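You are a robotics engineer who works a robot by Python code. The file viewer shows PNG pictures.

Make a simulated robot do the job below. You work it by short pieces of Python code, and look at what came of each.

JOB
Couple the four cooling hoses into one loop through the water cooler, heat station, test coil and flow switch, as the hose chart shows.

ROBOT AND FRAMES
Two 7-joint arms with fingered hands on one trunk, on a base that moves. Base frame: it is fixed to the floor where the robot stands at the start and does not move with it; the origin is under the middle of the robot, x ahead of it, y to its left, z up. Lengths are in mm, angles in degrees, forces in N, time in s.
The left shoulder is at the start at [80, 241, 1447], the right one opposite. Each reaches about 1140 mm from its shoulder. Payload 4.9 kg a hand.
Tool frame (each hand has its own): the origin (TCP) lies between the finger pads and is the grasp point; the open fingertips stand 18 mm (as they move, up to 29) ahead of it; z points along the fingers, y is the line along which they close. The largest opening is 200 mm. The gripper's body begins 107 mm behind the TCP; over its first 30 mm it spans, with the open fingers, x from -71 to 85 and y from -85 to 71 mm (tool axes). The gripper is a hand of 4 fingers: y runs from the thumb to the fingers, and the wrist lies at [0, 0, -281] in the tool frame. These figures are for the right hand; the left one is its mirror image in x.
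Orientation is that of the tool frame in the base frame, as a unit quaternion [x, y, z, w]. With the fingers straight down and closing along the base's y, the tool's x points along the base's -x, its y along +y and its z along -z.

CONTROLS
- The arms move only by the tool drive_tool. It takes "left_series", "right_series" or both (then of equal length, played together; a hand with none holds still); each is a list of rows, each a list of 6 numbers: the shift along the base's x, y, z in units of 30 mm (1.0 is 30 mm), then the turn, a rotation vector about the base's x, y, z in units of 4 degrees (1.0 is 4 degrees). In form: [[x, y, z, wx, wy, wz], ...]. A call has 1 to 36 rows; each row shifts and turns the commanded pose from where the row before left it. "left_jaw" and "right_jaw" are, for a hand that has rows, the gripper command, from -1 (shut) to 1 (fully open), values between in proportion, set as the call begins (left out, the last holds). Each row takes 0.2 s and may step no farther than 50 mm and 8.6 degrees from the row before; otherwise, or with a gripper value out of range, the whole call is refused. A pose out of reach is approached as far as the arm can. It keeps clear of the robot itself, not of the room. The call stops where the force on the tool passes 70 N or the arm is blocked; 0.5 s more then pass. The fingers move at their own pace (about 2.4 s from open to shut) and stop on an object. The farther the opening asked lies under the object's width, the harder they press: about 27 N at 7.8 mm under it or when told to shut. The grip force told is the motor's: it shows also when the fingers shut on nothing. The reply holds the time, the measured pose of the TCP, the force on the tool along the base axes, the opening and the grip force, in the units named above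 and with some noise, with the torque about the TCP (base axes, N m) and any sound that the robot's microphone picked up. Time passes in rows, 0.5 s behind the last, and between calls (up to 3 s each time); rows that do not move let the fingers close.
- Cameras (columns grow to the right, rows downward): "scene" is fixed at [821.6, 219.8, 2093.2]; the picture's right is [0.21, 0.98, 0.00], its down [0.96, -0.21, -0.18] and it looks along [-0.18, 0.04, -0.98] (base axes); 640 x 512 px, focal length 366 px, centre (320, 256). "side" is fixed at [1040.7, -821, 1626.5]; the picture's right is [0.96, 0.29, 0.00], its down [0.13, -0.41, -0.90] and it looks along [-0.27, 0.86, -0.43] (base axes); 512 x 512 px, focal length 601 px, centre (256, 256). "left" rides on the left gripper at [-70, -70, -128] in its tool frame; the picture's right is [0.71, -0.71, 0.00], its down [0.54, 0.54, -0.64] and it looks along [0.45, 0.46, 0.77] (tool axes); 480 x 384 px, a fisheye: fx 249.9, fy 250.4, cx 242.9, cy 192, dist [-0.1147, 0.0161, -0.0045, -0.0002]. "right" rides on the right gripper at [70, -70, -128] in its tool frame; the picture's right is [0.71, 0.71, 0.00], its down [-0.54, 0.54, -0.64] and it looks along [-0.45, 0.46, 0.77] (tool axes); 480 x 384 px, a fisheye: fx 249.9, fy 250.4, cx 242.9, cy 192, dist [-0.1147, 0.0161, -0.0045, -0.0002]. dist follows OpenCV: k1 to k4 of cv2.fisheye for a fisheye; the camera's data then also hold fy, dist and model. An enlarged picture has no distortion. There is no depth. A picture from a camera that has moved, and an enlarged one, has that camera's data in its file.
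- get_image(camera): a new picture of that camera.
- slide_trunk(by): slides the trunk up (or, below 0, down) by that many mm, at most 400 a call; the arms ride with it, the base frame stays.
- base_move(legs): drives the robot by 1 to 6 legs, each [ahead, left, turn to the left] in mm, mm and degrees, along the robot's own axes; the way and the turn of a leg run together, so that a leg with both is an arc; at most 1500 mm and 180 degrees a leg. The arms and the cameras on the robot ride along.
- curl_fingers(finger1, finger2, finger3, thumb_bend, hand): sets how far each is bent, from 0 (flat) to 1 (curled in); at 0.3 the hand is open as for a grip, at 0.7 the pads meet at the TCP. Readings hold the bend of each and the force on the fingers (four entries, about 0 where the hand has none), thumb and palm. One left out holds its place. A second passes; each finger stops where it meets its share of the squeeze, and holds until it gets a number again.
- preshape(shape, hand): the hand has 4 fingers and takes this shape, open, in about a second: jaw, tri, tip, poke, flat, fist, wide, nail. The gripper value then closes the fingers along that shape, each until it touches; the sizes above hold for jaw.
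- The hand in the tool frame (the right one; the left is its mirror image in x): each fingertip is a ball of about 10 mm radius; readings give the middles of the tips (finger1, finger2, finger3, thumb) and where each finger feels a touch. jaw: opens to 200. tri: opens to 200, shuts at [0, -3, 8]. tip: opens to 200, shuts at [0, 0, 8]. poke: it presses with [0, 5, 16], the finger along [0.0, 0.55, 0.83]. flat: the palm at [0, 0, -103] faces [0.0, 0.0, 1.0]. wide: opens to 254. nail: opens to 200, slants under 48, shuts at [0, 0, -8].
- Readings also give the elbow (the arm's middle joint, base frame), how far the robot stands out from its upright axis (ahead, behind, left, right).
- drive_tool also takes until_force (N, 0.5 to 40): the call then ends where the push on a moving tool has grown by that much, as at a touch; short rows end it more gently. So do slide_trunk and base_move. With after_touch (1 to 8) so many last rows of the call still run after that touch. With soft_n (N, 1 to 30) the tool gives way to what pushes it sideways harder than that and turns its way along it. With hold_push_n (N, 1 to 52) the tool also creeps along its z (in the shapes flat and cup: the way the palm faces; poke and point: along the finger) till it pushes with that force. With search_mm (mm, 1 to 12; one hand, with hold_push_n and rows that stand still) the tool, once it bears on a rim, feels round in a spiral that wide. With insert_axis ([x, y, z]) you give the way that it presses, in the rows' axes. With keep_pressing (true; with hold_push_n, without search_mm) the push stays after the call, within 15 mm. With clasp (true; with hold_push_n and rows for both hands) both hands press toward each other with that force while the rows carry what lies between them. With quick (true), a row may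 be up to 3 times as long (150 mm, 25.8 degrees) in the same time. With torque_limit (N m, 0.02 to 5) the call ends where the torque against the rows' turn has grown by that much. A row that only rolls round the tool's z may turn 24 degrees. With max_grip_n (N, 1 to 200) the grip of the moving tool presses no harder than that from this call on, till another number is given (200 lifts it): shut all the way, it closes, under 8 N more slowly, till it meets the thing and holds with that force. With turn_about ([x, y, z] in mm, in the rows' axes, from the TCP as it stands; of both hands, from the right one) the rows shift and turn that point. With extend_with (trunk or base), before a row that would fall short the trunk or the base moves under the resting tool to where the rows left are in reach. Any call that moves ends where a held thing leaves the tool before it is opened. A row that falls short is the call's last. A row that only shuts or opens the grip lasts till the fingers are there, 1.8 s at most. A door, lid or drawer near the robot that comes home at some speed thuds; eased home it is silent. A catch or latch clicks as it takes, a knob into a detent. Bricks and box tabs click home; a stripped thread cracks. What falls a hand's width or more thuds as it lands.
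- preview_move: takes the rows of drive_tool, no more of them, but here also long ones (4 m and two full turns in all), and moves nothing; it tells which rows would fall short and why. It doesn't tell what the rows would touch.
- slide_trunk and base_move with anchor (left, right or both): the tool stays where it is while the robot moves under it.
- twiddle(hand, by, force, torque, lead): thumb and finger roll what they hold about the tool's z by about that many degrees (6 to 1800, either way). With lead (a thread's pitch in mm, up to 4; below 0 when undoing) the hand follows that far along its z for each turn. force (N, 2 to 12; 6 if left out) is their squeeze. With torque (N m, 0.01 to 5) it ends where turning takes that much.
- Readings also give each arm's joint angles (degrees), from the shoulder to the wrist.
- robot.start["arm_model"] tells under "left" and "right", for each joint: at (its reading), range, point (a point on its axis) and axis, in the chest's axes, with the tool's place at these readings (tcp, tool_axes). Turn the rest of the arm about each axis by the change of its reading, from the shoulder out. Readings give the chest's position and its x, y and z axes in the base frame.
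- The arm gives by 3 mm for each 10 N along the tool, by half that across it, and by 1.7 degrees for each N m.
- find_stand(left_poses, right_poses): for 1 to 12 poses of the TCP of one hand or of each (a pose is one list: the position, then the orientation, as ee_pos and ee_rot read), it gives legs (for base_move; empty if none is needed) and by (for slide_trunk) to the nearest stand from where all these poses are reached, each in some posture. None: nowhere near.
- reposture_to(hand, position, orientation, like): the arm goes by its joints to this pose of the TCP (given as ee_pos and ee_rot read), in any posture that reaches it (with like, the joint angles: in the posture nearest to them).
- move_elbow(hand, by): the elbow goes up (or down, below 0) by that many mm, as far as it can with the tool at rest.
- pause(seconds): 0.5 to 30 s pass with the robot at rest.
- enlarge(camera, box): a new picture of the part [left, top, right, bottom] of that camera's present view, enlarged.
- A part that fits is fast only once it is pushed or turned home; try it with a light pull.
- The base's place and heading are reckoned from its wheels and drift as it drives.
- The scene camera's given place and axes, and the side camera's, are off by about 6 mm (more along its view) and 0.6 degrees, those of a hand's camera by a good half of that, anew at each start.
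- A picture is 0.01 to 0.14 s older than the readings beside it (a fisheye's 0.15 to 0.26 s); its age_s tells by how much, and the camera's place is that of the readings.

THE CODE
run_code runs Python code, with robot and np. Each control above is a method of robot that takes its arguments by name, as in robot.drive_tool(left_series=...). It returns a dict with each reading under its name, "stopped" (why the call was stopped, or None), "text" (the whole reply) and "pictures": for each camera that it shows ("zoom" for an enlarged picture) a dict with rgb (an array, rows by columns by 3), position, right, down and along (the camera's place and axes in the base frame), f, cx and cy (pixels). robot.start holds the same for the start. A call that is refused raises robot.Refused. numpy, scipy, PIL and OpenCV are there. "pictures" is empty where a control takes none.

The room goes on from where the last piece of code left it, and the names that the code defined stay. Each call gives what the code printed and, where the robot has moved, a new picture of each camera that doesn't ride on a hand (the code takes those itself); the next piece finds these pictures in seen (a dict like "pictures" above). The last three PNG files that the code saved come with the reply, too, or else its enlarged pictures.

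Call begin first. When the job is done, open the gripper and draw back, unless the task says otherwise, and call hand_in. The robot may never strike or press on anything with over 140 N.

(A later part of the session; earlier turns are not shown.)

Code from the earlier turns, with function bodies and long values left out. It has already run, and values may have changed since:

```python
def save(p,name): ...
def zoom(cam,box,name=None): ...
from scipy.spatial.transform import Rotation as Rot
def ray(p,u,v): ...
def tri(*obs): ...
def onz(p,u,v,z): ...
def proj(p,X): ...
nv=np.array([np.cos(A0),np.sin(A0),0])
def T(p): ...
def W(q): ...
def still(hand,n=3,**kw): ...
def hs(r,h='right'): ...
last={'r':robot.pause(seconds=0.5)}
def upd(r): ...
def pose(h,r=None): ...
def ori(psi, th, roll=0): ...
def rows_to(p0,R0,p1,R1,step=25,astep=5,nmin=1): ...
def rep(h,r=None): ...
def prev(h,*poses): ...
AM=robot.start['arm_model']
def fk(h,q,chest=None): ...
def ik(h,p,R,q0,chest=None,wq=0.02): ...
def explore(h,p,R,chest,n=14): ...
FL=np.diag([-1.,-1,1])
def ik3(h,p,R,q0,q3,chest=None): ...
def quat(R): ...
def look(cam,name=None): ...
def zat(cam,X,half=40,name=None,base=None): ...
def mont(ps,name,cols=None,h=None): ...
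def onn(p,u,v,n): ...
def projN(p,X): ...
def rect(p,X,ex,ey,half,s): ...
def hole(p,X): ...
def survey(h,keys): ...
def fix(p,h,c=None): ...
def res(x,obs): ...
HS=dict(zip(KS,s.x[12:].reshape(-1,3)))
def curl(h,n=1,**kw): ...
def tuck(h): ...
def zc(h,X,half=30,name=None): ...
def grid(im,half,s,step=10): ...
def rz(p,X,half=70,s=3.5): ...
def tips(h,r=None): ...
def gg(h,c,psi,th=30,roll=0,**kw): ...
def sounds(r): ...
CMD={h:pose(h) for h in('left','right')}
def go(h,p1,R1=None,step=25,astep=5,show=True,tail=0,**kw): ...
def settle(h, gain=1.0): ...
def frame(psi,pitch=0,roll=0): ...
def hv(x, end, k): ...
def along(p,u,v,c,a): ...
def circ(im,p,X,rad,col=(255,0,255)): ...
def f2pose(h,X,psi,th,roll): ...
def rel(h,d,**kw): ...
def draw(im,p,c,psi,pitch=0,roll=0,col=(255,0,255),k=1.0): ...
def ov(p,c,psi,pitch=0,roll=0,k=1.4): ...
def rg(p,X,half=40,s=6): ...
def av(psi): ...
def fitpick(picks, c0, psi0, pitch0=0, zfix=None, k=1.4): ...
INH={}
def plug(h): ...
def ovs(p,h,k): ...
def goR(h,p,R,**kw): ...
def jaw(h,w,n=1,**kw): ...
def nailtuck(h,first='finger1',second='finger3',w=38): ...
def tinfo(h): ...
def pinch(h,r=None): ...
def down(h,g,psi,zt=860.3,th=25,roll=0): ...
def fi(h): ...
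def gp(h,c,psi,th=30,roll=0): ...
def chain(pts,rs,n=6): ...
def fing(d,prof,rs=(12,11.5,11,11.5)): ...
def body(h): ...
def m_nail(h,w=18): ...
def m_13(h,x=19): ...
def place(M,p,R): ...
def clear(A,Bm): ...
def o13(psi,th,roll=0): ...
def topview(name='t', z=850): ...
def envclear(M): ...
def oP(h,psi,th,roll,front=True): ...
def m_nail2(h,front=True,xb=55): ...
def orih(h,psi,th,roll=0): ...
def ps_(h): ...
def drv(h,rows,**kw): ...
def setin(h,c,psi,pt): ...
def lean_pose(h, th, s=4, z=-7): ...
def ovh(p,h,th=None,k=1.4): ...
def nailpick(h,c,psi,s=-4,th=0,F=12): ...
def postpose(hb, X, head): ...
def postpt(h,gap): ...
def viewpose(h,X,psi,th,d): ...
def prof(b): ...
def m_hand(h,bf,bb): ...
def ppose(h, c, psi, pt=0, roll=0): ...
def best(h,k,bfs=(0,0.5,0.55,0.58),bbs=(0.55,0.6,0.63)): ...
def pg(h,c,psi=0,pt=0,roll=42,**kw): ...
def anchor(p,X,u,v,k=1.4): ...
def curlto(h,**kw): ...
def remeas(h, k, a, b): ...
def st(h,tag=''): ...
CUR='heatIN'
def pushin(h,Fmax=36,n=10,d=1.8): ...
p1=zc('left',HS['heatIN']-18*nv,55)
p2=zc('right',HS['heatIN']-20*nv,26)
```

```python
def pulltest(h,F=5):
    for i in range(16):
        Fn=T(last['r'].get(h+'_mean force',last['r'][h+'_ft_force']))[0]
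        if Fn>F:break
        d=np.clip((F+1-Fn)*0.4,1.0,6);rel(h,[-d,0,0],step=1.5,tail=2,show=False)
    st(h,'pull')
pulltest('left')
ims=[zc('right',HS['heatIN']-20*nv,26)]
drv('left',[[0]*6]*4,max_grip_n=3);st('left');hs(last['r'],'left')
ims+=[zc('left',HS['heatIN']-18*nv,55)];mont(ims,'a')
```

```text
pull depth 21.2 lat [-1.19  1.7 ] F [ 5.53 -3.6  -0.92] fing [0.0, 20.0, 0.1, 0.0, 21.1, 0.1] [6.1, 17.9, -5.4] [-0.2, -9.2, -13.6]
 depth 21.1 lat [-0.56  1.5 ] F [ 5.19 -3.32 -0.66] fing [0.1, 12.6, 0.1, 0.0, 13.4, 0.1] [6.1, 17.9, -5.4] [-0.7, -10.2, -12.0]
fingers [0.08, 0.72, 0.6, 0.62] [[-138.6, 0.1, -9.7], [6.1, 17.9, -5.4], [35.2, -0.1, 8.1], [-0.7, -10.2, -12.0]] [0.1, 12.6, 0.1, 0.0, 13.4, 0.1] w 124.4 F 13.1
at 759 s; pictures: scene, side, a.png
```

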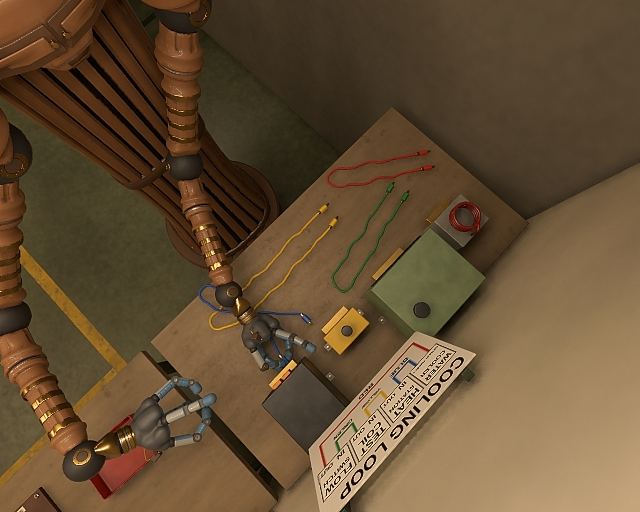

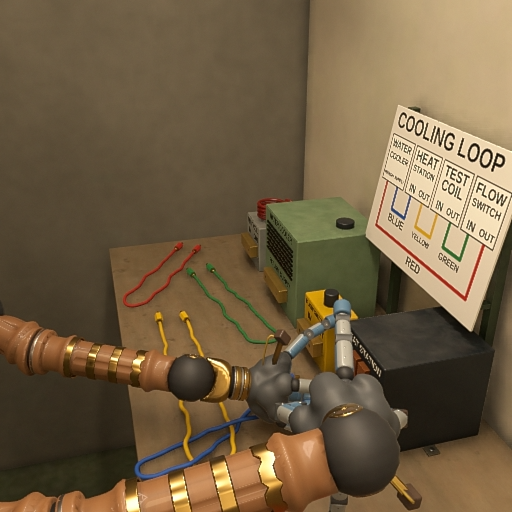

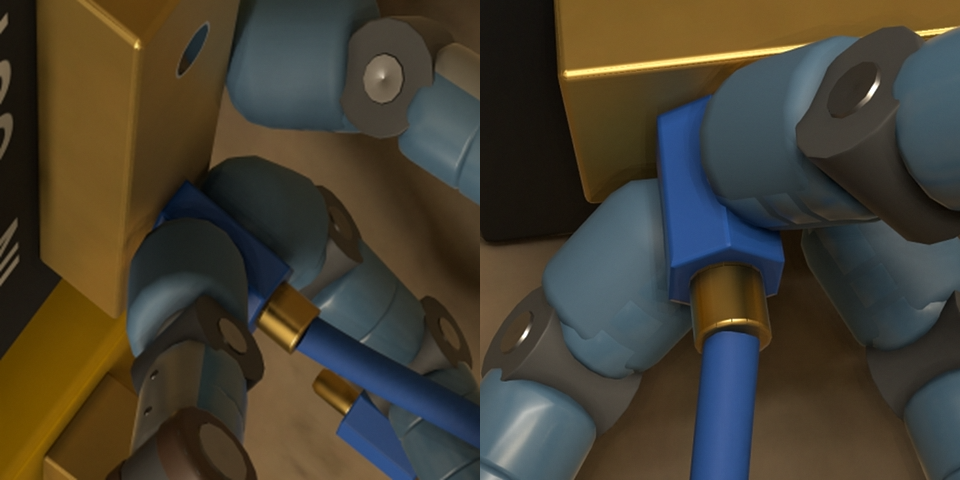

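```python
def loosen(h):
    for i in range(5):
        drv(h,[[0]*6]*6,max_grip_n=1);f=last['r'][h+'_finger forces']
        if max(f[1],f[4])<3.5:break
    st(h,'loose')
rel('left',[1.5,-0.8,0],step=1,show=False)
loosen('left')
rel('left',[-14,0,0],step=1.5,until_force=7,tail=2,show=False);st('left')
curl('left',1,finger2=0.6,thumb_bend=0.58);st('left');hs(last['r'],'left')
mont([zc('right',HS['heatIN']-20*nv,30),zc('left',HS['heatIN']-18*nv,65)],'a')
```

```text
loose depth 20.8 lat [-0.48  2.9 ] F [-1.91 -1.56  1.2 ] fing [0.0, 9.2, 0.1, 0.0, 10.6, 0.1] [6.1, 17.9, -5.4] [-0.7, -10.2, -12.0]
  >> ["stopped in row 5 (left hand): the force on the tool changed by as much as was asked; the commanded pose now lies on the row's line, as far along as the tool got"]
 depth 19.9 lat [0.85 1.6 ] F [ 1.96 -1.39 -2.  ] fing [0.0, 8.6, 0.0, 0.0, 7.9, 0.0] [6.1, 17.9, -5.4] [0.1, -9.7, -10.9]
 depth 19.5 lat [-1.03  1.8 ] F [-0.1  -0.45 -0.26] fing [0.0, 0.0, 0.0, 0.0, 2.6, 0.0] [2.1, 25.0, -2.5] [0.3, -14.9, -7.8]
fingers [0.08, 0.68, 0.6, 0.61] [[-138.6, 0.1, -9.7], [2.1, 25.0, -2.5], [35.2, -0.1, 8.1], [0.3, -14.9, -7.8]] [0.0, 0.0, 0.0, 0.0, 2.6, 0.0] w 125.1 F 1.2
at 769 s; pictures: scene, side, a.png
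```

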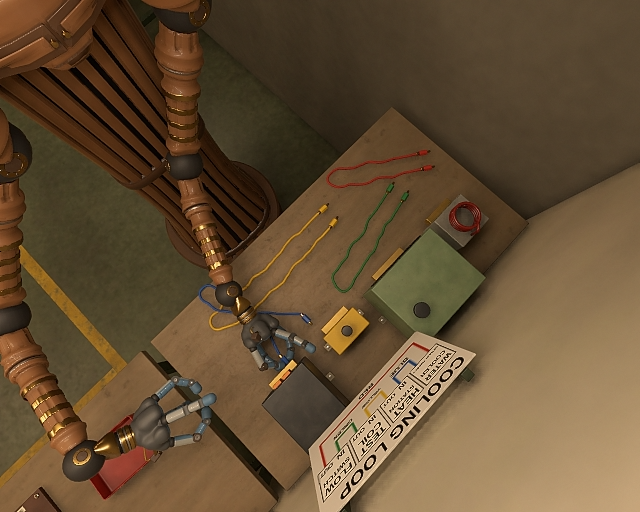

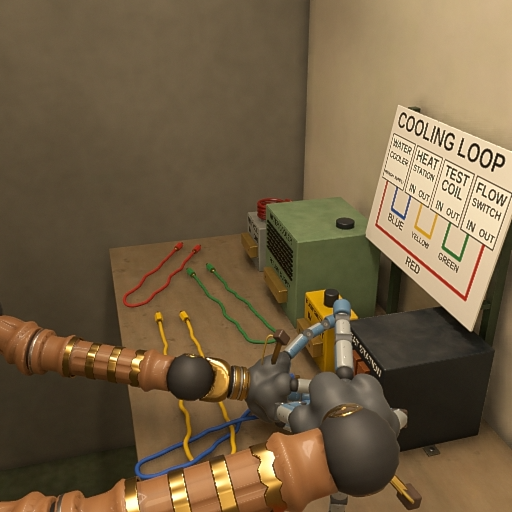

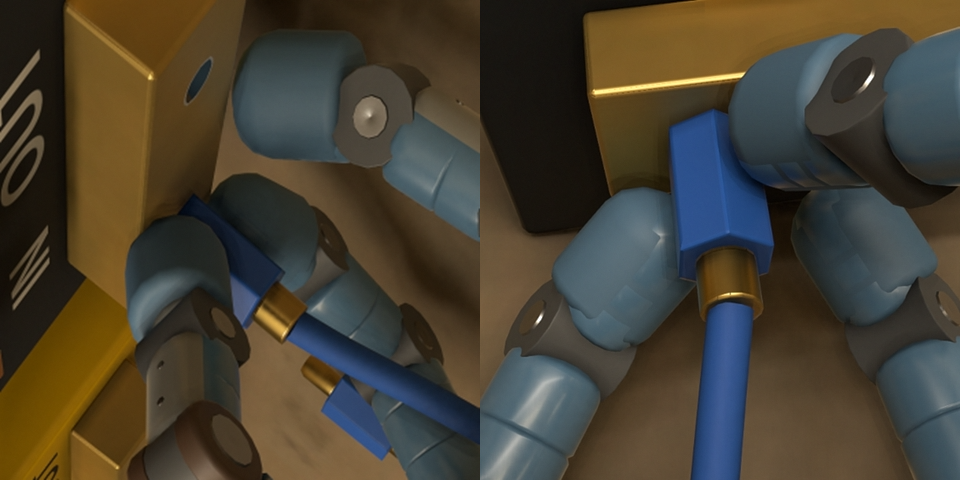

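```python
rel('left',[-14,0,1],step=2,until_force=6,show=False);st('left')
curlto('left',finger2=0.6,thumb_bend=0.56)
rel('left',[-25,0,25],step=4,until_force=5,show=False);st('left')
rel('left',[-20,0,80],step=10,until_force=5,show=False);st('left')
a=zc('right',HS['heatIN']-20*nv,30)
go('left',W([640,0,1080]),oP('left',-30,35,0),show=True)
b=zc('right',HS['heatIN']-60*nv,80);mont([a,b],'a');topview()
```

```text
depth 5.7 lat [0.16 3.  ] F [ 0.64 -0.3   0.8 ] fing [0.0, 0.0, 0.0, 0.0, 0.1, 0.0] [0.1, 25.6, -0.7] [-0.4, -30.1, 1.3]
bend [0.08, 0.67, 0.6, 0.56] [[-138.6, 0.1, -9.7], [0.1, 25.6, -0.7], [35.2, -0.1, 8.1], [-0.7, -44.8, 7.7]] [0.1, 0.0, 0.0, 0.0, 0.1, 0.0]
 depth -19.3 lat [-0.39 28.8 ] F [-0.41 -0.45  0.4 ] fing [0.1, 0.0, 0.1, 0.0, 0.0, 0.0] [0.2, 26.7, 0.5] [-0.7, -44.8, 7.7]
  >> ['left hand out of reach, approached as far as the arm can: row 8 (row 8: joint 1, 3, 7 at its end (1 is at the shoulder); short by 9.0 mm and 0.0 degrees)']
 depth -34.4 lat [ 0.66 90.69] F [0.93 1.43 0.2 ] fing [0.0, 0.1, 0.0, 0.0, 0.1, 0.1] [0.1, 36.0, 7.9] [-0.7, -44.8, 7.7]
  >> ['left hand out of reach, approached as far as the arm can: row 1 (row 1: joint 1, 3, 7 at its end (1 is at the shoulder); short by 20.0 mm and 4.0 degrees)']
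left t 783.4 pinch [ 765.65 -428.17 1000.97] err [ 117.7  -424.21  -80.2 ] 71.6 F [-0.22  0.03  0.6 ] elb [ 183. -107. 1018.] q [ 104.  -13. -146.   92.  -60.  -44. -173.]
at 783 s; pictures: scene, side, a.png, t.png
```

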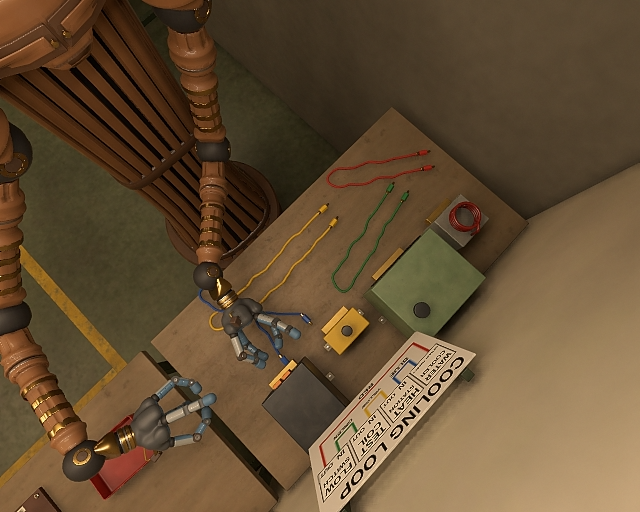

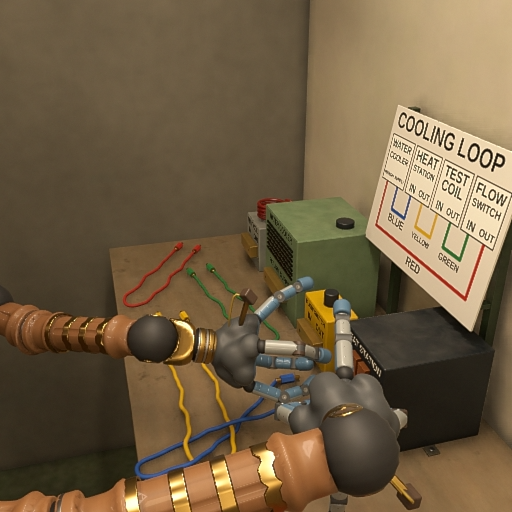

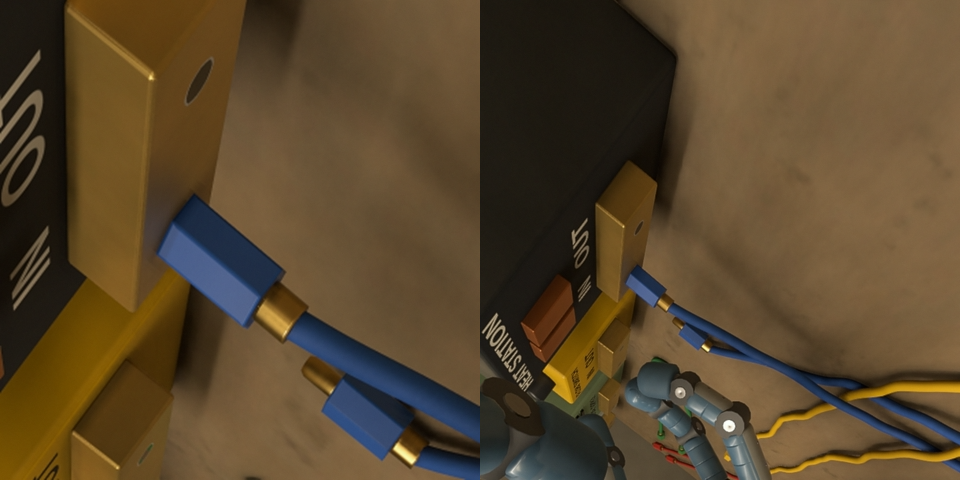

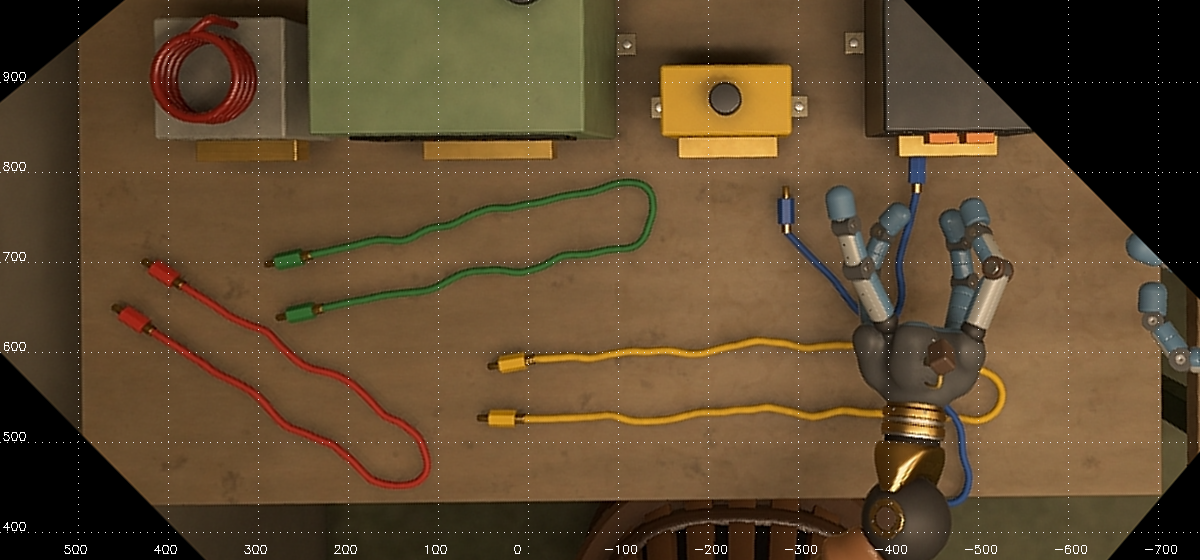

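```python
p,R=pose('left');CMD['left']=(p,R)
R1=R@Rot.from_euler('z',-50,degrees=True).as_matrix()
prev('left',(p+W([-10,30,10]),R1),(W([700,-200,1120]),R@Rot.from_euler('z',-100,degrees=True).as_matrix()))
go('left',p+W([-10,30,10]),R1,astep=4)
go('left',W([700,-200,1120]),R@Rot.from_euler('z',-100,degrees=True).as_matrix(),astep=4)
go('left',W([680,-50,1180]),R@Rot.from_euler('z',-170,degrees=True).as_matrix(),astep=5)
for h,pp,ps,th,ro in[('left',[640,50,1150],40,0,0),('left',[660,250,865],100,0,0),('left',[650,440,865],55,0,0),('left',[650,0,965],10,0,-75),('left',[650,0,965],10,45,-75),('left',[800,306,907],0,74,-42),('left',[800,70,907],0,74,-42),('left',[800,-195,907],0,74,-42)]:
    R_=oP(h,ps,th,ro)
    print(pp,ps,th,ro,[ (ik(h,W(pp),R_,np.array(q0,float))[0].round(),round(ik(h,W(pp),R_,np.array(q0,float))[1])) for q0 in([45,55,-95,95,-120,60,40],[50,35,-70,95,0,-30,100])])
```

```text
every row is in reach
left fingertips at the last pose, as now bent (base frame): [[625.0, 271.0, 1015.0], [711.0, 190.0, 1099.0], [719.0, 202.0, 1146.0], [693.0, 253.0, 1145.0]]
left t 786.3 pinch [ 756.74 -394.68 1012.44] err [ 0.37 -0.02  0.4 ] 0.4 F [-0.61 -0.2   0.3 ] elb [ 139. -123. 1024.] q [  81.  -15. -116.   98.  -58.  -40. -132.]
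left t 789.4 pinch [ 710.36 -196.4  1122.85] err [1.84 0.81 2.6 ] 0.9 F [-0.62  0.52  0.5 ] elb [ 183.  111. 1013.] q [  80.   16. -120.  131.  -32.  -63.  -85.]
left t 793.5 pinch [ 687.65  -46.97 1175.15] err [ 0.46  0.39 -0.2 ] 0.7 F [-0.49 -1.12  0.2 ] elb [ 156.  264. 1072.] q [  92.   36. -117.  145.  -13.  -63.  -14.]
[640, 50, 1150] 40 0 0 [(array([ 61.,  84., -88., 118., -94.,  94.,   8.]), 0), (array([  59.,   60.,  -71.,  116.,   70., -115.,  172.]), 41)]
[660, 250, 865] 100 0 0 [(array([  73.,   67., -106.,   92., -114.,   76.,   36.]), 0), (array([  40.,   20.,  -20.,   92.,    7., -110.,  172.]), 0)]
[650, 440, 865] 55 0 0 [(array([  78.,   70., -104.,   73., -106.,   72.,  -34.]), 0), (array([  68.,   38.,  -47.,   73.,   27., -100.,  124.]), 0)]
[650, 0, 965] 10 0 -75 [(array([  62.,   81., -139.,   87., -164.,  -50.,   38.]), 0), (array([ 71.,  16., -54.,  87.,  89., -98.,  95.]), 0)]
[650, 0, 965] 10 45 -75 [(array([ 104.,   52., -133.,  113., -156.,   -4.,    2.]), 0), (array([ 64., -20., -27., 113.,  68., -74.,  89.]), 0)]
[800, 306, 907] 0 74 -42 [(array([  92.,   50., -110.,   78., -164.,  -13.,  -14.]), 0), (array([ 74.,  12., -41.,  78.,  83., -45.,  53.]), 0)]
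[800, 70, 907] 0 74 -42 [(array([ 103.,   25., -114.,   96., -164.,    7.,  -40.]), 0), (array([ 64.,  -7., -43.,  96.,  63., -33.,  63.]), 0)]
[800, -195, 907] 0 74 -42 [(array([  68.,  -16.,  -72.,   94., -164.,   12.,  -78.]), 0), (array([ 64., -13., -71.,  94.,   5., -12., 116.]), 0)]
at 794 s; pictures: scene, side
```

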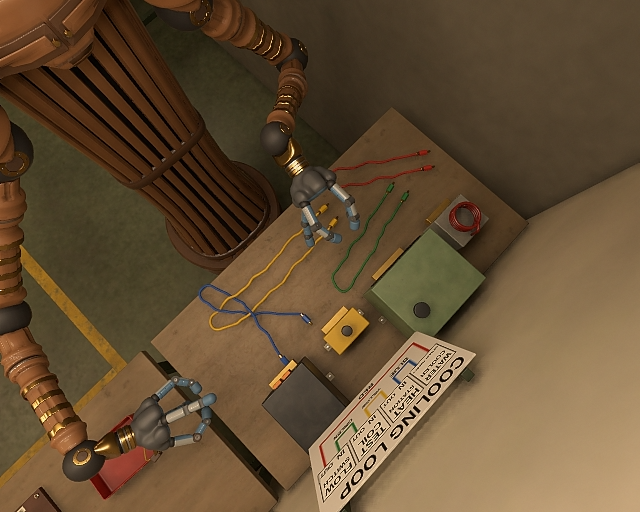

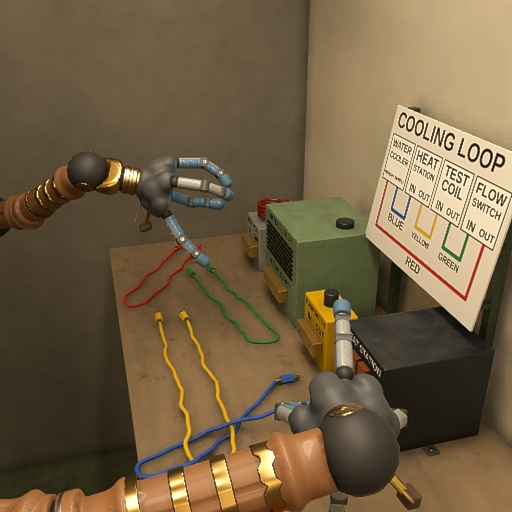

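```python
from scipy.spatial.transform import Slerp
def m_now(h):
    r=last['r'];ft=r[h+'_fingertips'];out=body(h);rs=(12,11.5,11,12.5);sx=1 if h=='right' else -1
    for i,d in enumerate([(sx,0),(0,1),(-sx,0),(0,-1)]):
        rad=ft[i][0]*d[0]+ft[i][1]*d[1]
        if rad<45 and ft[i][2]<-2: e=rad-20;pf=[(57,-108),(71+0.6*e,-50),(45+e,-16),(rad,-8)]
        else: pf=prof(np.interp(-rad,[-140,-110,-60,-35,-21],[0,0.3,0.5,0.6,0.66]))
        out+=fing(d,pf,rs)
    return np.array(out)
def other(h): return 'left' if h=='right' else 'right'
def pathclear(h,p1,R1,p0R0=None,M=None):
    p0,R0=p0R0 or CMD[h];M=m_now(h) if M is None else M;O=place(m_now(other(h)),*pose(other(h)));sl=Slerp([0,1],Rot.from_matrix([R0,R1]));e=[];o=[]
    for s in np.linspace(0.04,1,14):
        P=place(M,p0+(np.array(p1)-p0)*s,sl(s).as_matrix());e.append(envclear(P)[0]);o.append(clear(P,O))
    return min(e,key=lambda x:x[1]),round(min(o),1)
def sgo(h,p1,R1,m=12,**kw):
    e,o=pathclear(h,p1,R1)
    if e[1]<m or o<m: raise RuntimeError(f'path too tight {e} other hand {o}')
    r=go(h,p1,R1,**kw)
    if r['stopped'] or 'out of reach' in r['text']: raise RuntimeError('move ended early')
    return r
FS={'left':-1,'right':1}
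def orih(h,psi,th,roll=0): return ori(psi,th,roll)@(FL if FS[h]>0 else np.eye(3))
def sg(h,c,psi,th=0,roll=0,**kw): return sgo(h,*gp(h,c,psi,th,roll),**kw)
def lean_pose(h,th,s=4,z=-7):
    a=np.array([FS[h]*np.cos(np.radians(th)),0,np.sin(np.radians(th))]);return np.array([0,0,z])+s*a,a
def ppose(h,c,psi,pt=0,roll=0):
    c_,F_=INH[h];a=F_[:,0];y=np.array([0,-FS[h],0.]);y=y-a*(a@y);y/=np.linalg.norm(y)
    R=frame(psi,pt,FS[h]*roll)@np.stack([a,y,np.cross(a,y)],1).T
    return np.array(c)-R@c_,R
def fingers(h):
    # names of the front and rear idle finger
    return ('finger1','finger3') if FS[h]*(1 if h=='right' else -1)>0 else ('finger3','finger1')
def view(h,X,psi,th,d,avoid=None,spins=range(-180,180,30),m=20):
    sx=1 if h=='left' else -1;c=[];q0=np.array(last['r'][h+'_joint angles']);rg_=np.array(AM[h]['range'])
    for sp in spins:
        R=ori(psi,th)@Rot.from_euler('z',sp,degrees=True).as_matrix();p=np.array(X)-d*(R@np.array([sx*0.14,0.15,0.98]))-R@np.array([-sx*70,-70,-128])
        e,o=pathclear(h,p,R)
        if avoid is not None:o=min(o,clear(place(m_now(h),p,R),avoid))
        if e[1]<m or o<m:continue
        q,er=ik(h,p,R,q0);mg=np.min(np.minimum(q-rg_[:,0],rg_[:,1]-q))
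        if er<2 and mg>8:c.append((np.abs(q-q0).max()+0.5*np.degrees(Rot.from_matrix(R@CMD[h][1].T).magnitude()),sp,p,R))
    if not c: raise RuntimeError('no view pose')
    c.sort(key=lambda x:x[0]);print('view spin',c[0][1]);return sgo(h,c[0][2],c[0][3])
def ready(h,w=38):
    upd(robot.preshape(shape='nail',hand=h));upd(robot.pause(seconds=1));jaw(h,w,5,max_grip_n=200);CMD[h]=pose(h)
ready('left');CMD['right']=pose('right')
topview()
# turn the right hand so that its camera is in front
sgo('right',W([640,-600,1100]),ori(40,20))
sgo('right',W([640,-560,1080]),ori(-60,0))
sg('right',W([660,-480,1050]),50,0)
sg('right',W([680,-400,1020]),-15,0)
```

```text
right t 802.2 pinch [ 637.61 -601.58 1108.48] err [-0.54  0.15  1.1 ] 0.1 F [-0.73  0.71  0.7 ] elb [ 214. -867. 1272.] q [ 82.  66. -86. 122.  72. -85. -93.]
right t 806.8 pinch [ 641.26 -560.33 1088.3 ] err [ 1.29 -0.14  0.5 ] 0.4 F [-0.22 -0.34  0.4 ] elb [ 333. -837. 1306.] q [  65.   71.  -88.  115.   74. -100.   18.]
right t 810.2 pinch [ 660.39 -478.7  1050.8 ] err [0.55 1.31 1.  ] 0.3 F [ 0.66  0.29 -0.6 ] elb [ 383. -789. 1279.] q [ 55.  68. -89. 112.  69. -99.  94.]
Traceback (most recent call last):
  File "code79", line 53, in <module>
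    sg('right',W([680,-400,1020]),-15,0)
    ~~^^^^^^^^^^^^^^^^^^^^^^^^^^^^^^^^^^
  File "code79", line 24, in sg
    def sg(h,c,psi,th=0,roll=0,**kw): return sgo(h,*gp(h,c,psi,th,roll),**kw)
                                             ~~~^^^^^^^^^^^^^^^^^^^^^^^^^^^^^
  File "code79", line 18, in sgo
    if e[1]<m or o<m: raise RuntimeError(f'path too tight {e} other hand {o}')
                      ^^^^^^^^^^^^^^^^^^^^^^^^^^^^^^^^^^^^^^^^^^^^^^^^^^^^^^^^
RuntimeError: path too tight ('sw', 8.1) other hand 193.7
at 810 s; pictures: scene, side, t.png
```

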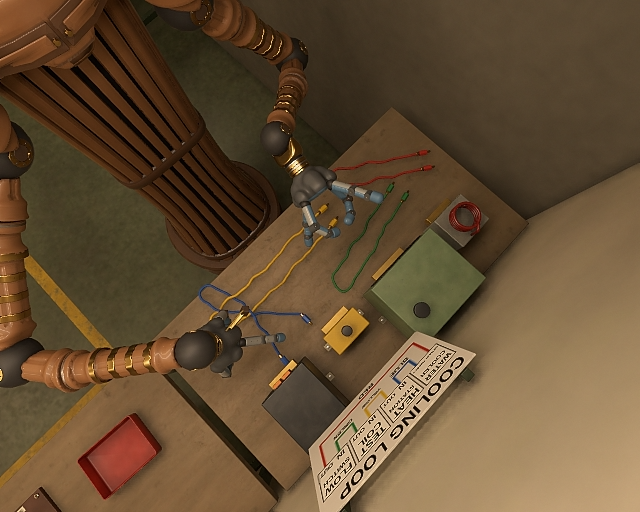

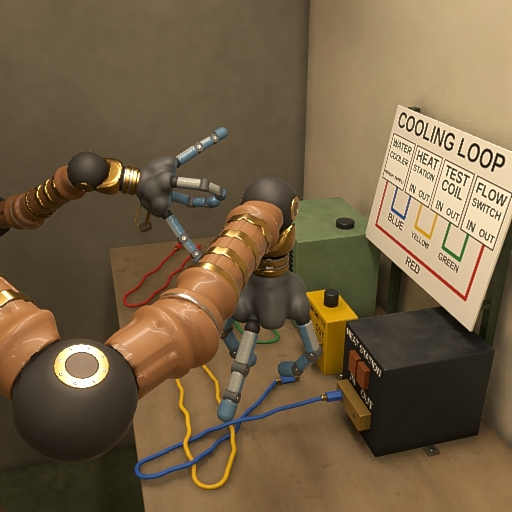

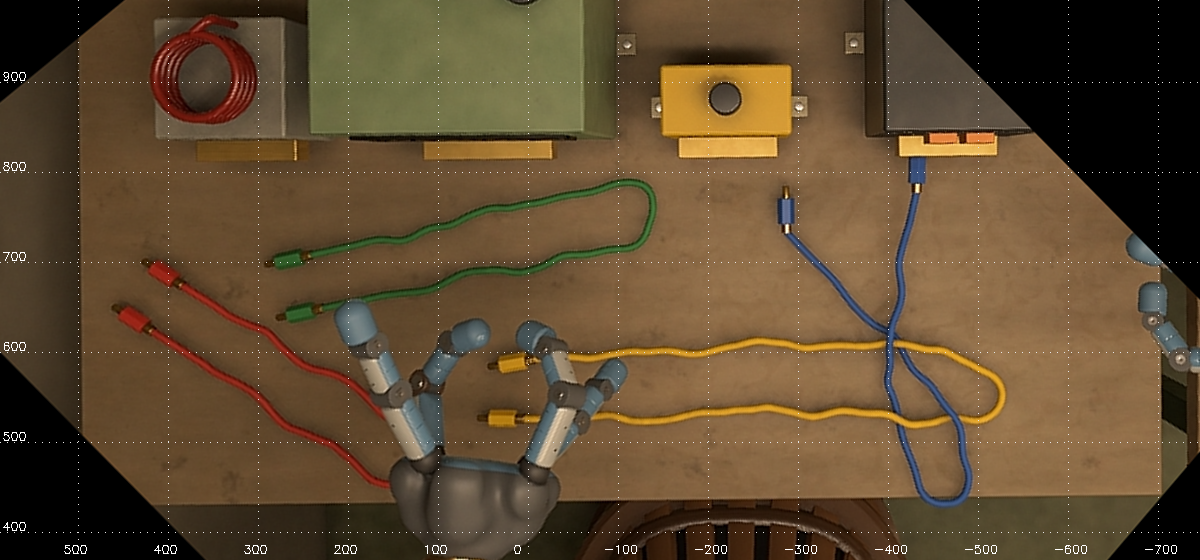

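```python
FS['left']=1
sg('right',W([650,-580,1060]),80,0)
c=W([762,-289,857]);psi=0
sg('left',W([660,-150,1080]),-17,20)
sg('left',W([755,-290,1060]),-17,0,m=8)
print(envclear(place(m_now('left'),*gp('left',c-4*av(-17),-17,0))))
sg('left',W([755,-290,905]),-17,0,m=8,step=12);upd(robot.pause(seconds=0.6))
p1=zc('left',c,55);p2=zc('right',c,40)
mont([ov(p1,c,psi),ov(p2,c,psi)],'a')
```

```text
right t 811.9 pinch [ 650.02 -581.67 1060.8 ] err [ 0.17 -1.53  1.  ] 0.3 F [ 0.28 -0.3   0.  ] elb [ 327. -841. 1311.] q [ 66.  73. -92. 112.  73. -95.  55.]
left t 815.0 pinch [ 660.11 -149.63 1082.9 ] err [0.39 0.32 2.42] 0.2 F [-0.78  0.27 -0.1 ] elb [ 428.  250. 1207.] q [  45.   57.  -86.  125.   46. -100.  -37.]
left t 816.9 pinch [ 753.33 -291.61 1058.55] err [-1.56 -1.59 -2.  ] 0.2 F [ 0.58 -0.02 -0.1 ] elb [ 539.   61. 1271.] q [  13.   65.  -73.   83.   62. -102.  -43.]
[('table', -4.5), ('flow', 13.3), ('b2', 23.3)]
left t 820.5 pinch [ 753.68 -289.08  909.15] err [-1.23  0.93  3.6 ] 0.2 F [-0.89  0.1   0.5 ] elb [ 506.   50. 1211.] q [ 12.  57. -80.  73.  56. -89. -48.]
at 821 s; pictures: scene, side, a.png
```

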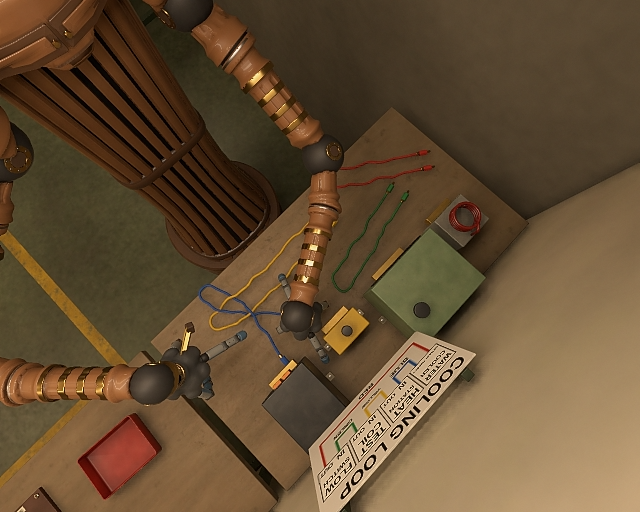

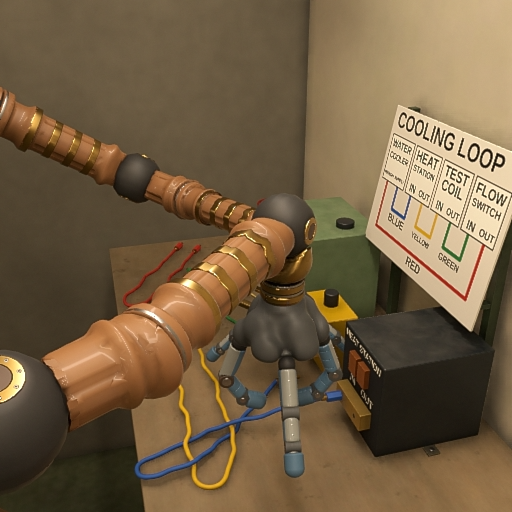

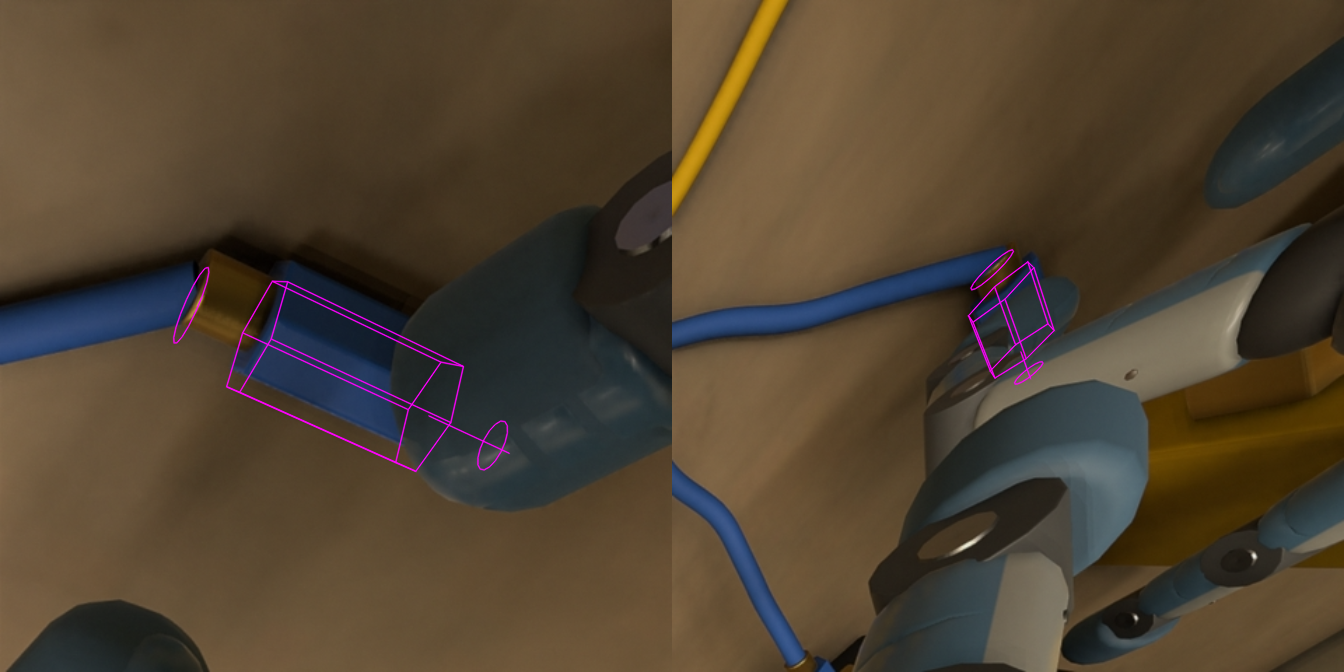

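```python
c=W([762,-289,857]);psi=0
p1=zc('left',c,36);p2=zc('right',c,24)
mont([ov(p1,c,psi),ov(p2,c,psi)],'a');topview('t')
print(p1['rgb'].shape, T(pinch('left')), last['r']['left_joint angles'])
```

```text
(480, 480, 3) [ 753.68 -289.08  909.15] [12.1, 57.1, -79.5, 73.4, 55.6, -89.1, -47.7]
at 821 s; pictures: a.png, t.png
```

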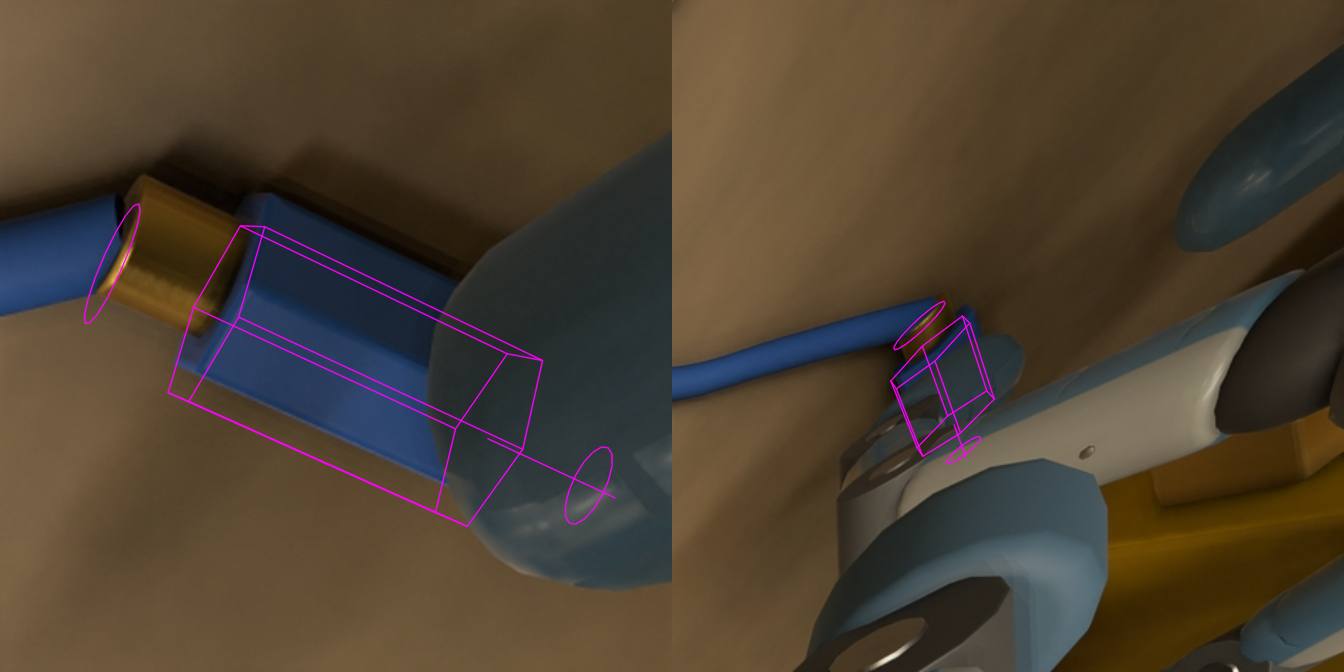

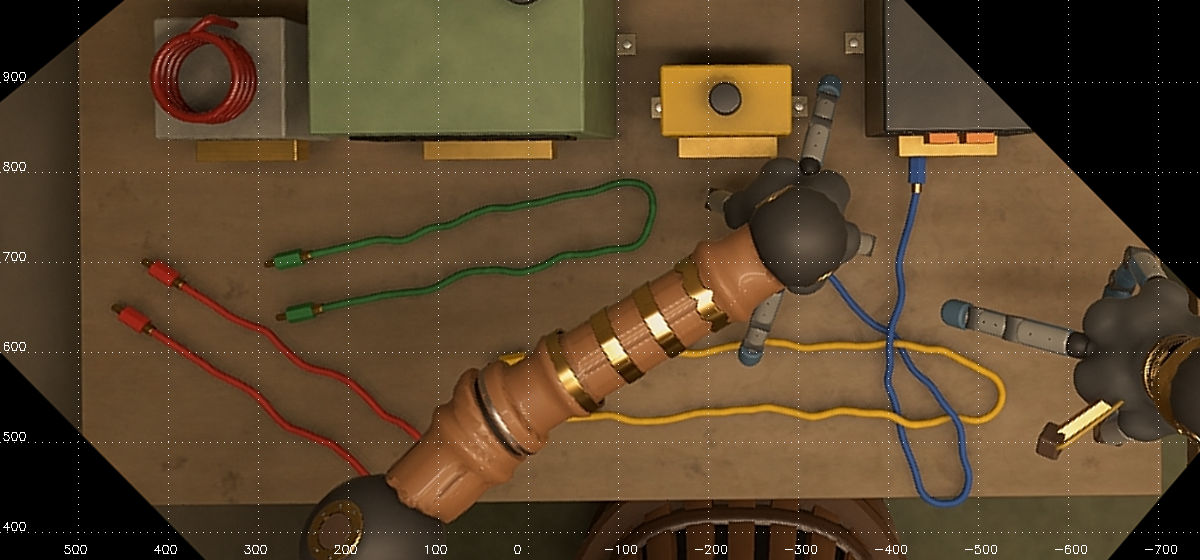

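```python
c,psi,_=fitpick([(p1,122,238,-24),(p1,226,281,-14),(p2,260,312,-24)],c,0,zfix=857)
mont([ov(p1,c,psi),ov(p2,c,psi)],'a')
```

```text
fit [ 761.77 -285.55  857.08] [ 0.95 -0.61] res 0.4
at 821 s; pictures: a.png
```

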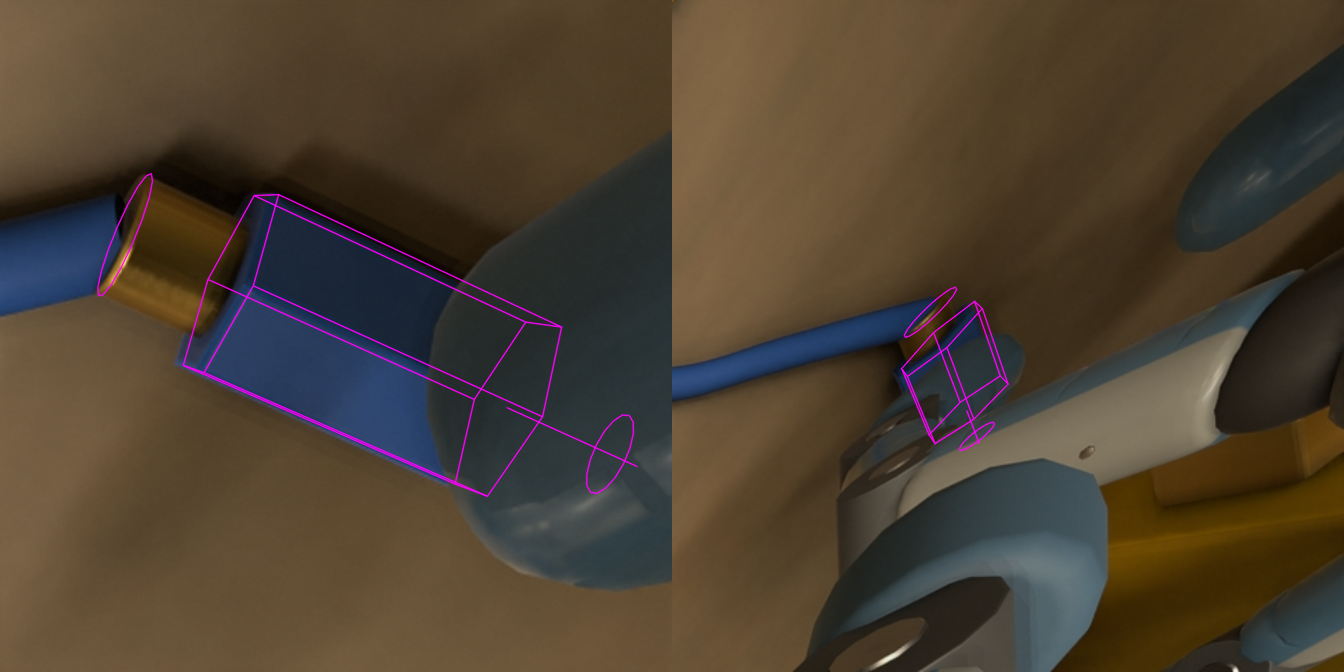

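```python
h='left'
g=c-4*av(0);cc=g+4*av(-18)
print(pathclear(h,*gp(h,g+[0,0,25],-18,0)))
nailpick(h,cc,-18,F=14)
p1=zc('left',pinch(h),50);p2=zc('right',pinch(h),30)
mont([p1,p2],'a')
```

```text
(('flow', 12.7), np.float64(97.6))
settle [0.04 1.25 2.4 ] -> [-0.28  0.03  0.3 ] 0.37
settle [ 0.7  -0.49  0.3 ] -> [-0.64  0.74  1.6 ] 0.31
  >> ["stopped in row 9 (left hand): the force on the tool changed by as much as was asked; the commanded pose now lies on the row's line, as far along as the tool got"]
tips z [864.7 858.8 862.8 858.8] off [1.24 0.32 1.72] [0.0, 1.2, 0.1, 0.0, 0.3, 0.1]
left tips [-1.0, 18.2, -8.1] [-0.2, -16.5, -7.9] F [0.0, 4.5, 0.0, 0.0, 4.1, 0.0] w 15.5 touch [None, [-1.4, 11.0, -6.5], None, [2.3, -10.1, -5.9]] ext [-0.63 -0.42 -0.1 ]
left tips [-0.7, 17.4, -7.6] [-0.3, -15.8, -9.8] F [0.1, 10.6, 0.1, 0.0, 10.3, 0.1] w 14.2 touch [None, [-2.1, 11.4, -5.8], None, [1.2, -8.5, -7.2]] ext [-0.56 -0.23 -0.32]
at 834 s; pictures: scene, side, a.png
```

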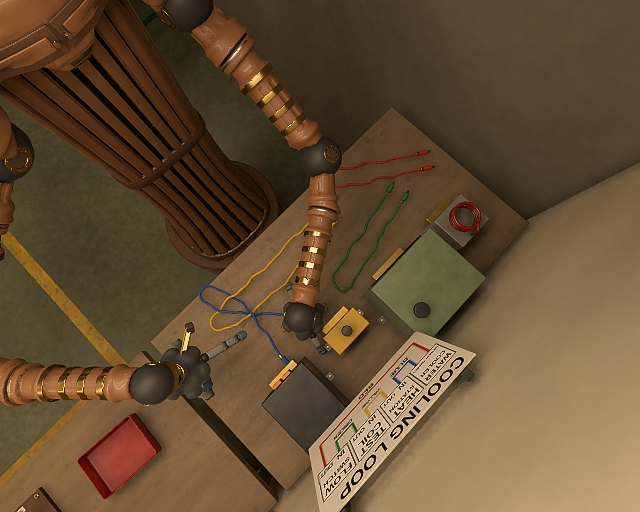

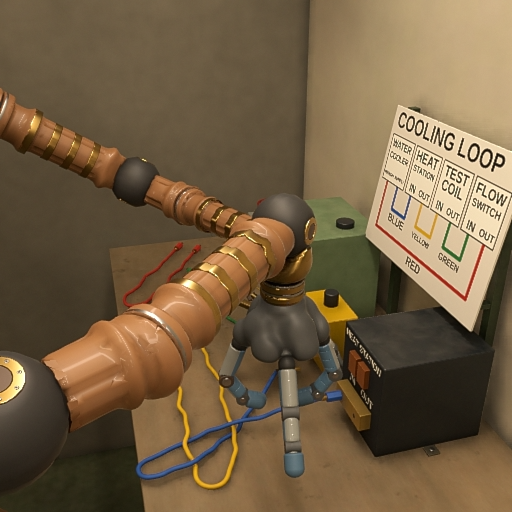

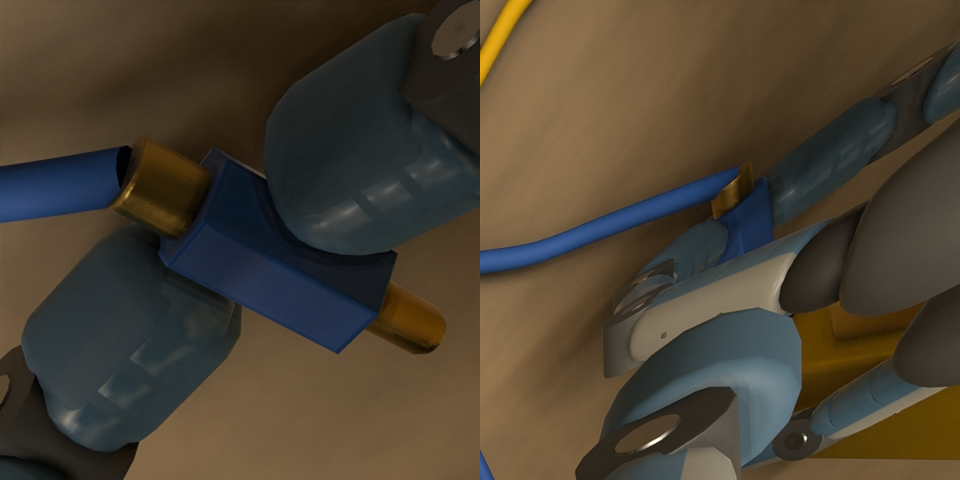

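```python
mont([ovh(p1,h,0),ovh(p2,h,0)],'a')
```

```text
at 834 s; pictures: a.png
```

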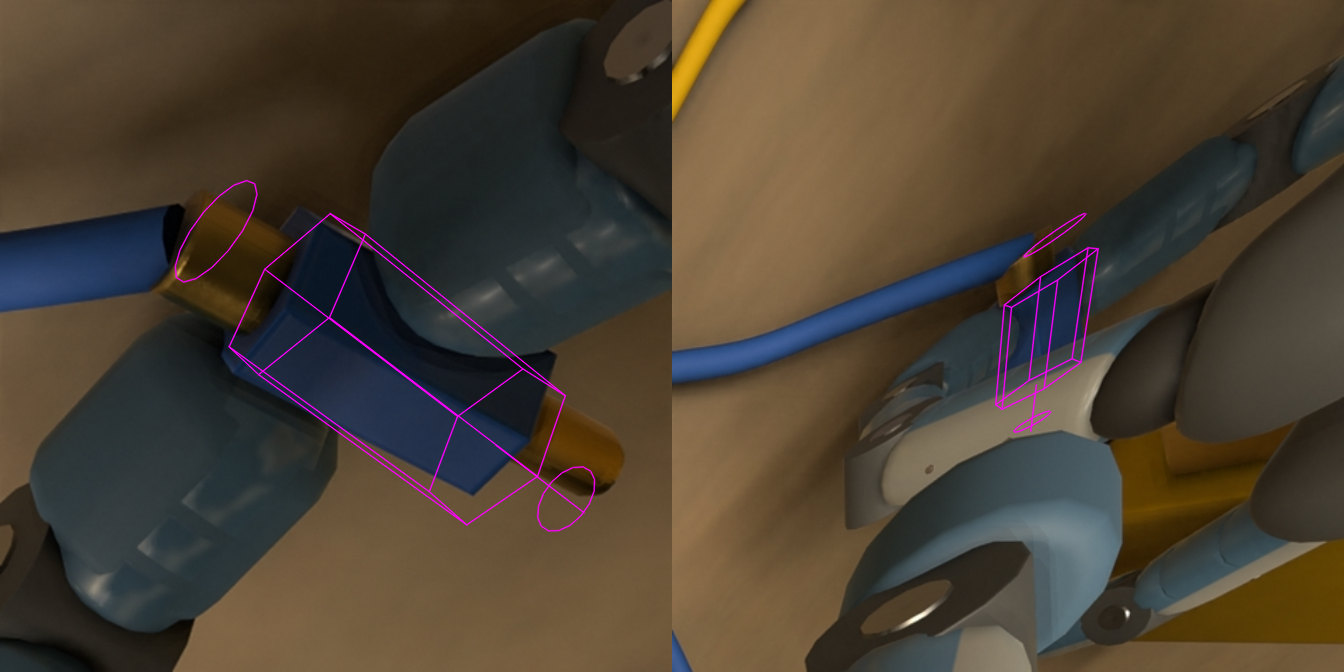

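```python
def postpose(hb,X,head):
    R=ori(head,0)@FL if hb=='right' else ori(head,0)
    tip=np.array(last['r'][hb+'_fingertips'][0]);return np.array(X)-R@tip,R
def postpt(h,gap):
    p,R=pose(h);a=R@np.array([float(FS[h]),0,0]);return pinch(h)+R[:,2]*(1.5+5.6+11+gap)-19*a
def pushin(h,Fmax=34,n=12,d=1.8):
    for i in range(n):
        F=T(last['r'].get(h+'_mean force',last['r'][h+'_ft_force']))
        dd=d if F[0]>-17 else 1.0
        r=rel(h,[dd,np.clip(F[1]*0.15,-0.7,0.7),np.clip(F[2]*0.15,-0.7,0.7)],step=1.0,tail=2,show=False);st(h,str(i))
        if T(r[h+'_mean force'])[0]<-Fmax or 'snap' in r['text'] or 'click' in r['text'] or r['stopped']:break
    return r
sg(h,W([655,-252,905]),-18,m=8,step=14)
PV=W([650,-270,965])
sg(h,PV,10,step=14)
ps_(h)
q0=np.array(last['r']['left_joint angles'])
for th in(0,15,30,46):
    p,R=gp(h,PV,10,th,-75);q,e=ik(h,p,R,q0);q0=q;print(th,q.round(),round(e,1),envclear(place(m_now(h),p,R)),T(fk(h,q)[2][3]).round())
prev(h,gp(h,PV,10,0,-75),gp(h,PV,10,46,-75))
```

```text
left t 836.0 pinch [ 654.28 -250.77  905.4 ] err [ 0.   1.8 -0.3] 0.3 F [-0.91 -0.84  0.4 ] elb [ 462.  123. 1165.] q [ 25.  51. -87.  95.  51. -95. -40.]
left t 837.6 pinch [ 647.53 -270.49  963.7 ] err [-2.14  0.35 -2.  ] 0.3 F [ 0.37 -0.72 -0.7 ] elb [ 466.   99. 1161.] q [  22.   49.  -78.   99.   50. -104.  -12.]
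left tips [-0.7, 17.4, -7.6] [-0.3, -15.8, -9.8] F [0.0, 10.2, 0.0, 0.1, 10.0, 0.0] w 13.9 touch [None, [-2.0, 11.1, -6.5], None, [0.8, -9.6, -7.1]] ext [ 0.37 -0.72 -0.7 ]
0 [ 49.   5. -54.  97.  76. -77. -76.] 0.0 [('table', 49.2), ('b2', 54.8), ('flow', 64.4)] [ 193.   34. 1004.]
15 [ 50.  -9. -49. 106.  64. -70. -78.] 0.0 [('table', 48.9), ('b2', 64.4), ('flow', 70.4)] [ 123.  -42. 1002.]
30 [ 50. -21. -46. 112.  56. -59. -82.] 0.0 [('table', 45.5), ('b2', 79.8), ('flow', 84.0)] [  63. -109. 1020.]
46 [ 50. -32. -46. 113.  52. -42. -89.] 0.0 [('table', 36.0), ('b2', 101.9), ('flow', 105.9)] [  14. -167. 1052.]
every row is in reach
left fingertips at the last pose, as now bent (base frame): [[703.0, 15.0, 940.0], [696.0, 124.0, 981.0], [710.0, 242.0, 984.0], [689.0, 131.0, 950.0]]
at 838 s; pictures: scene, side
```

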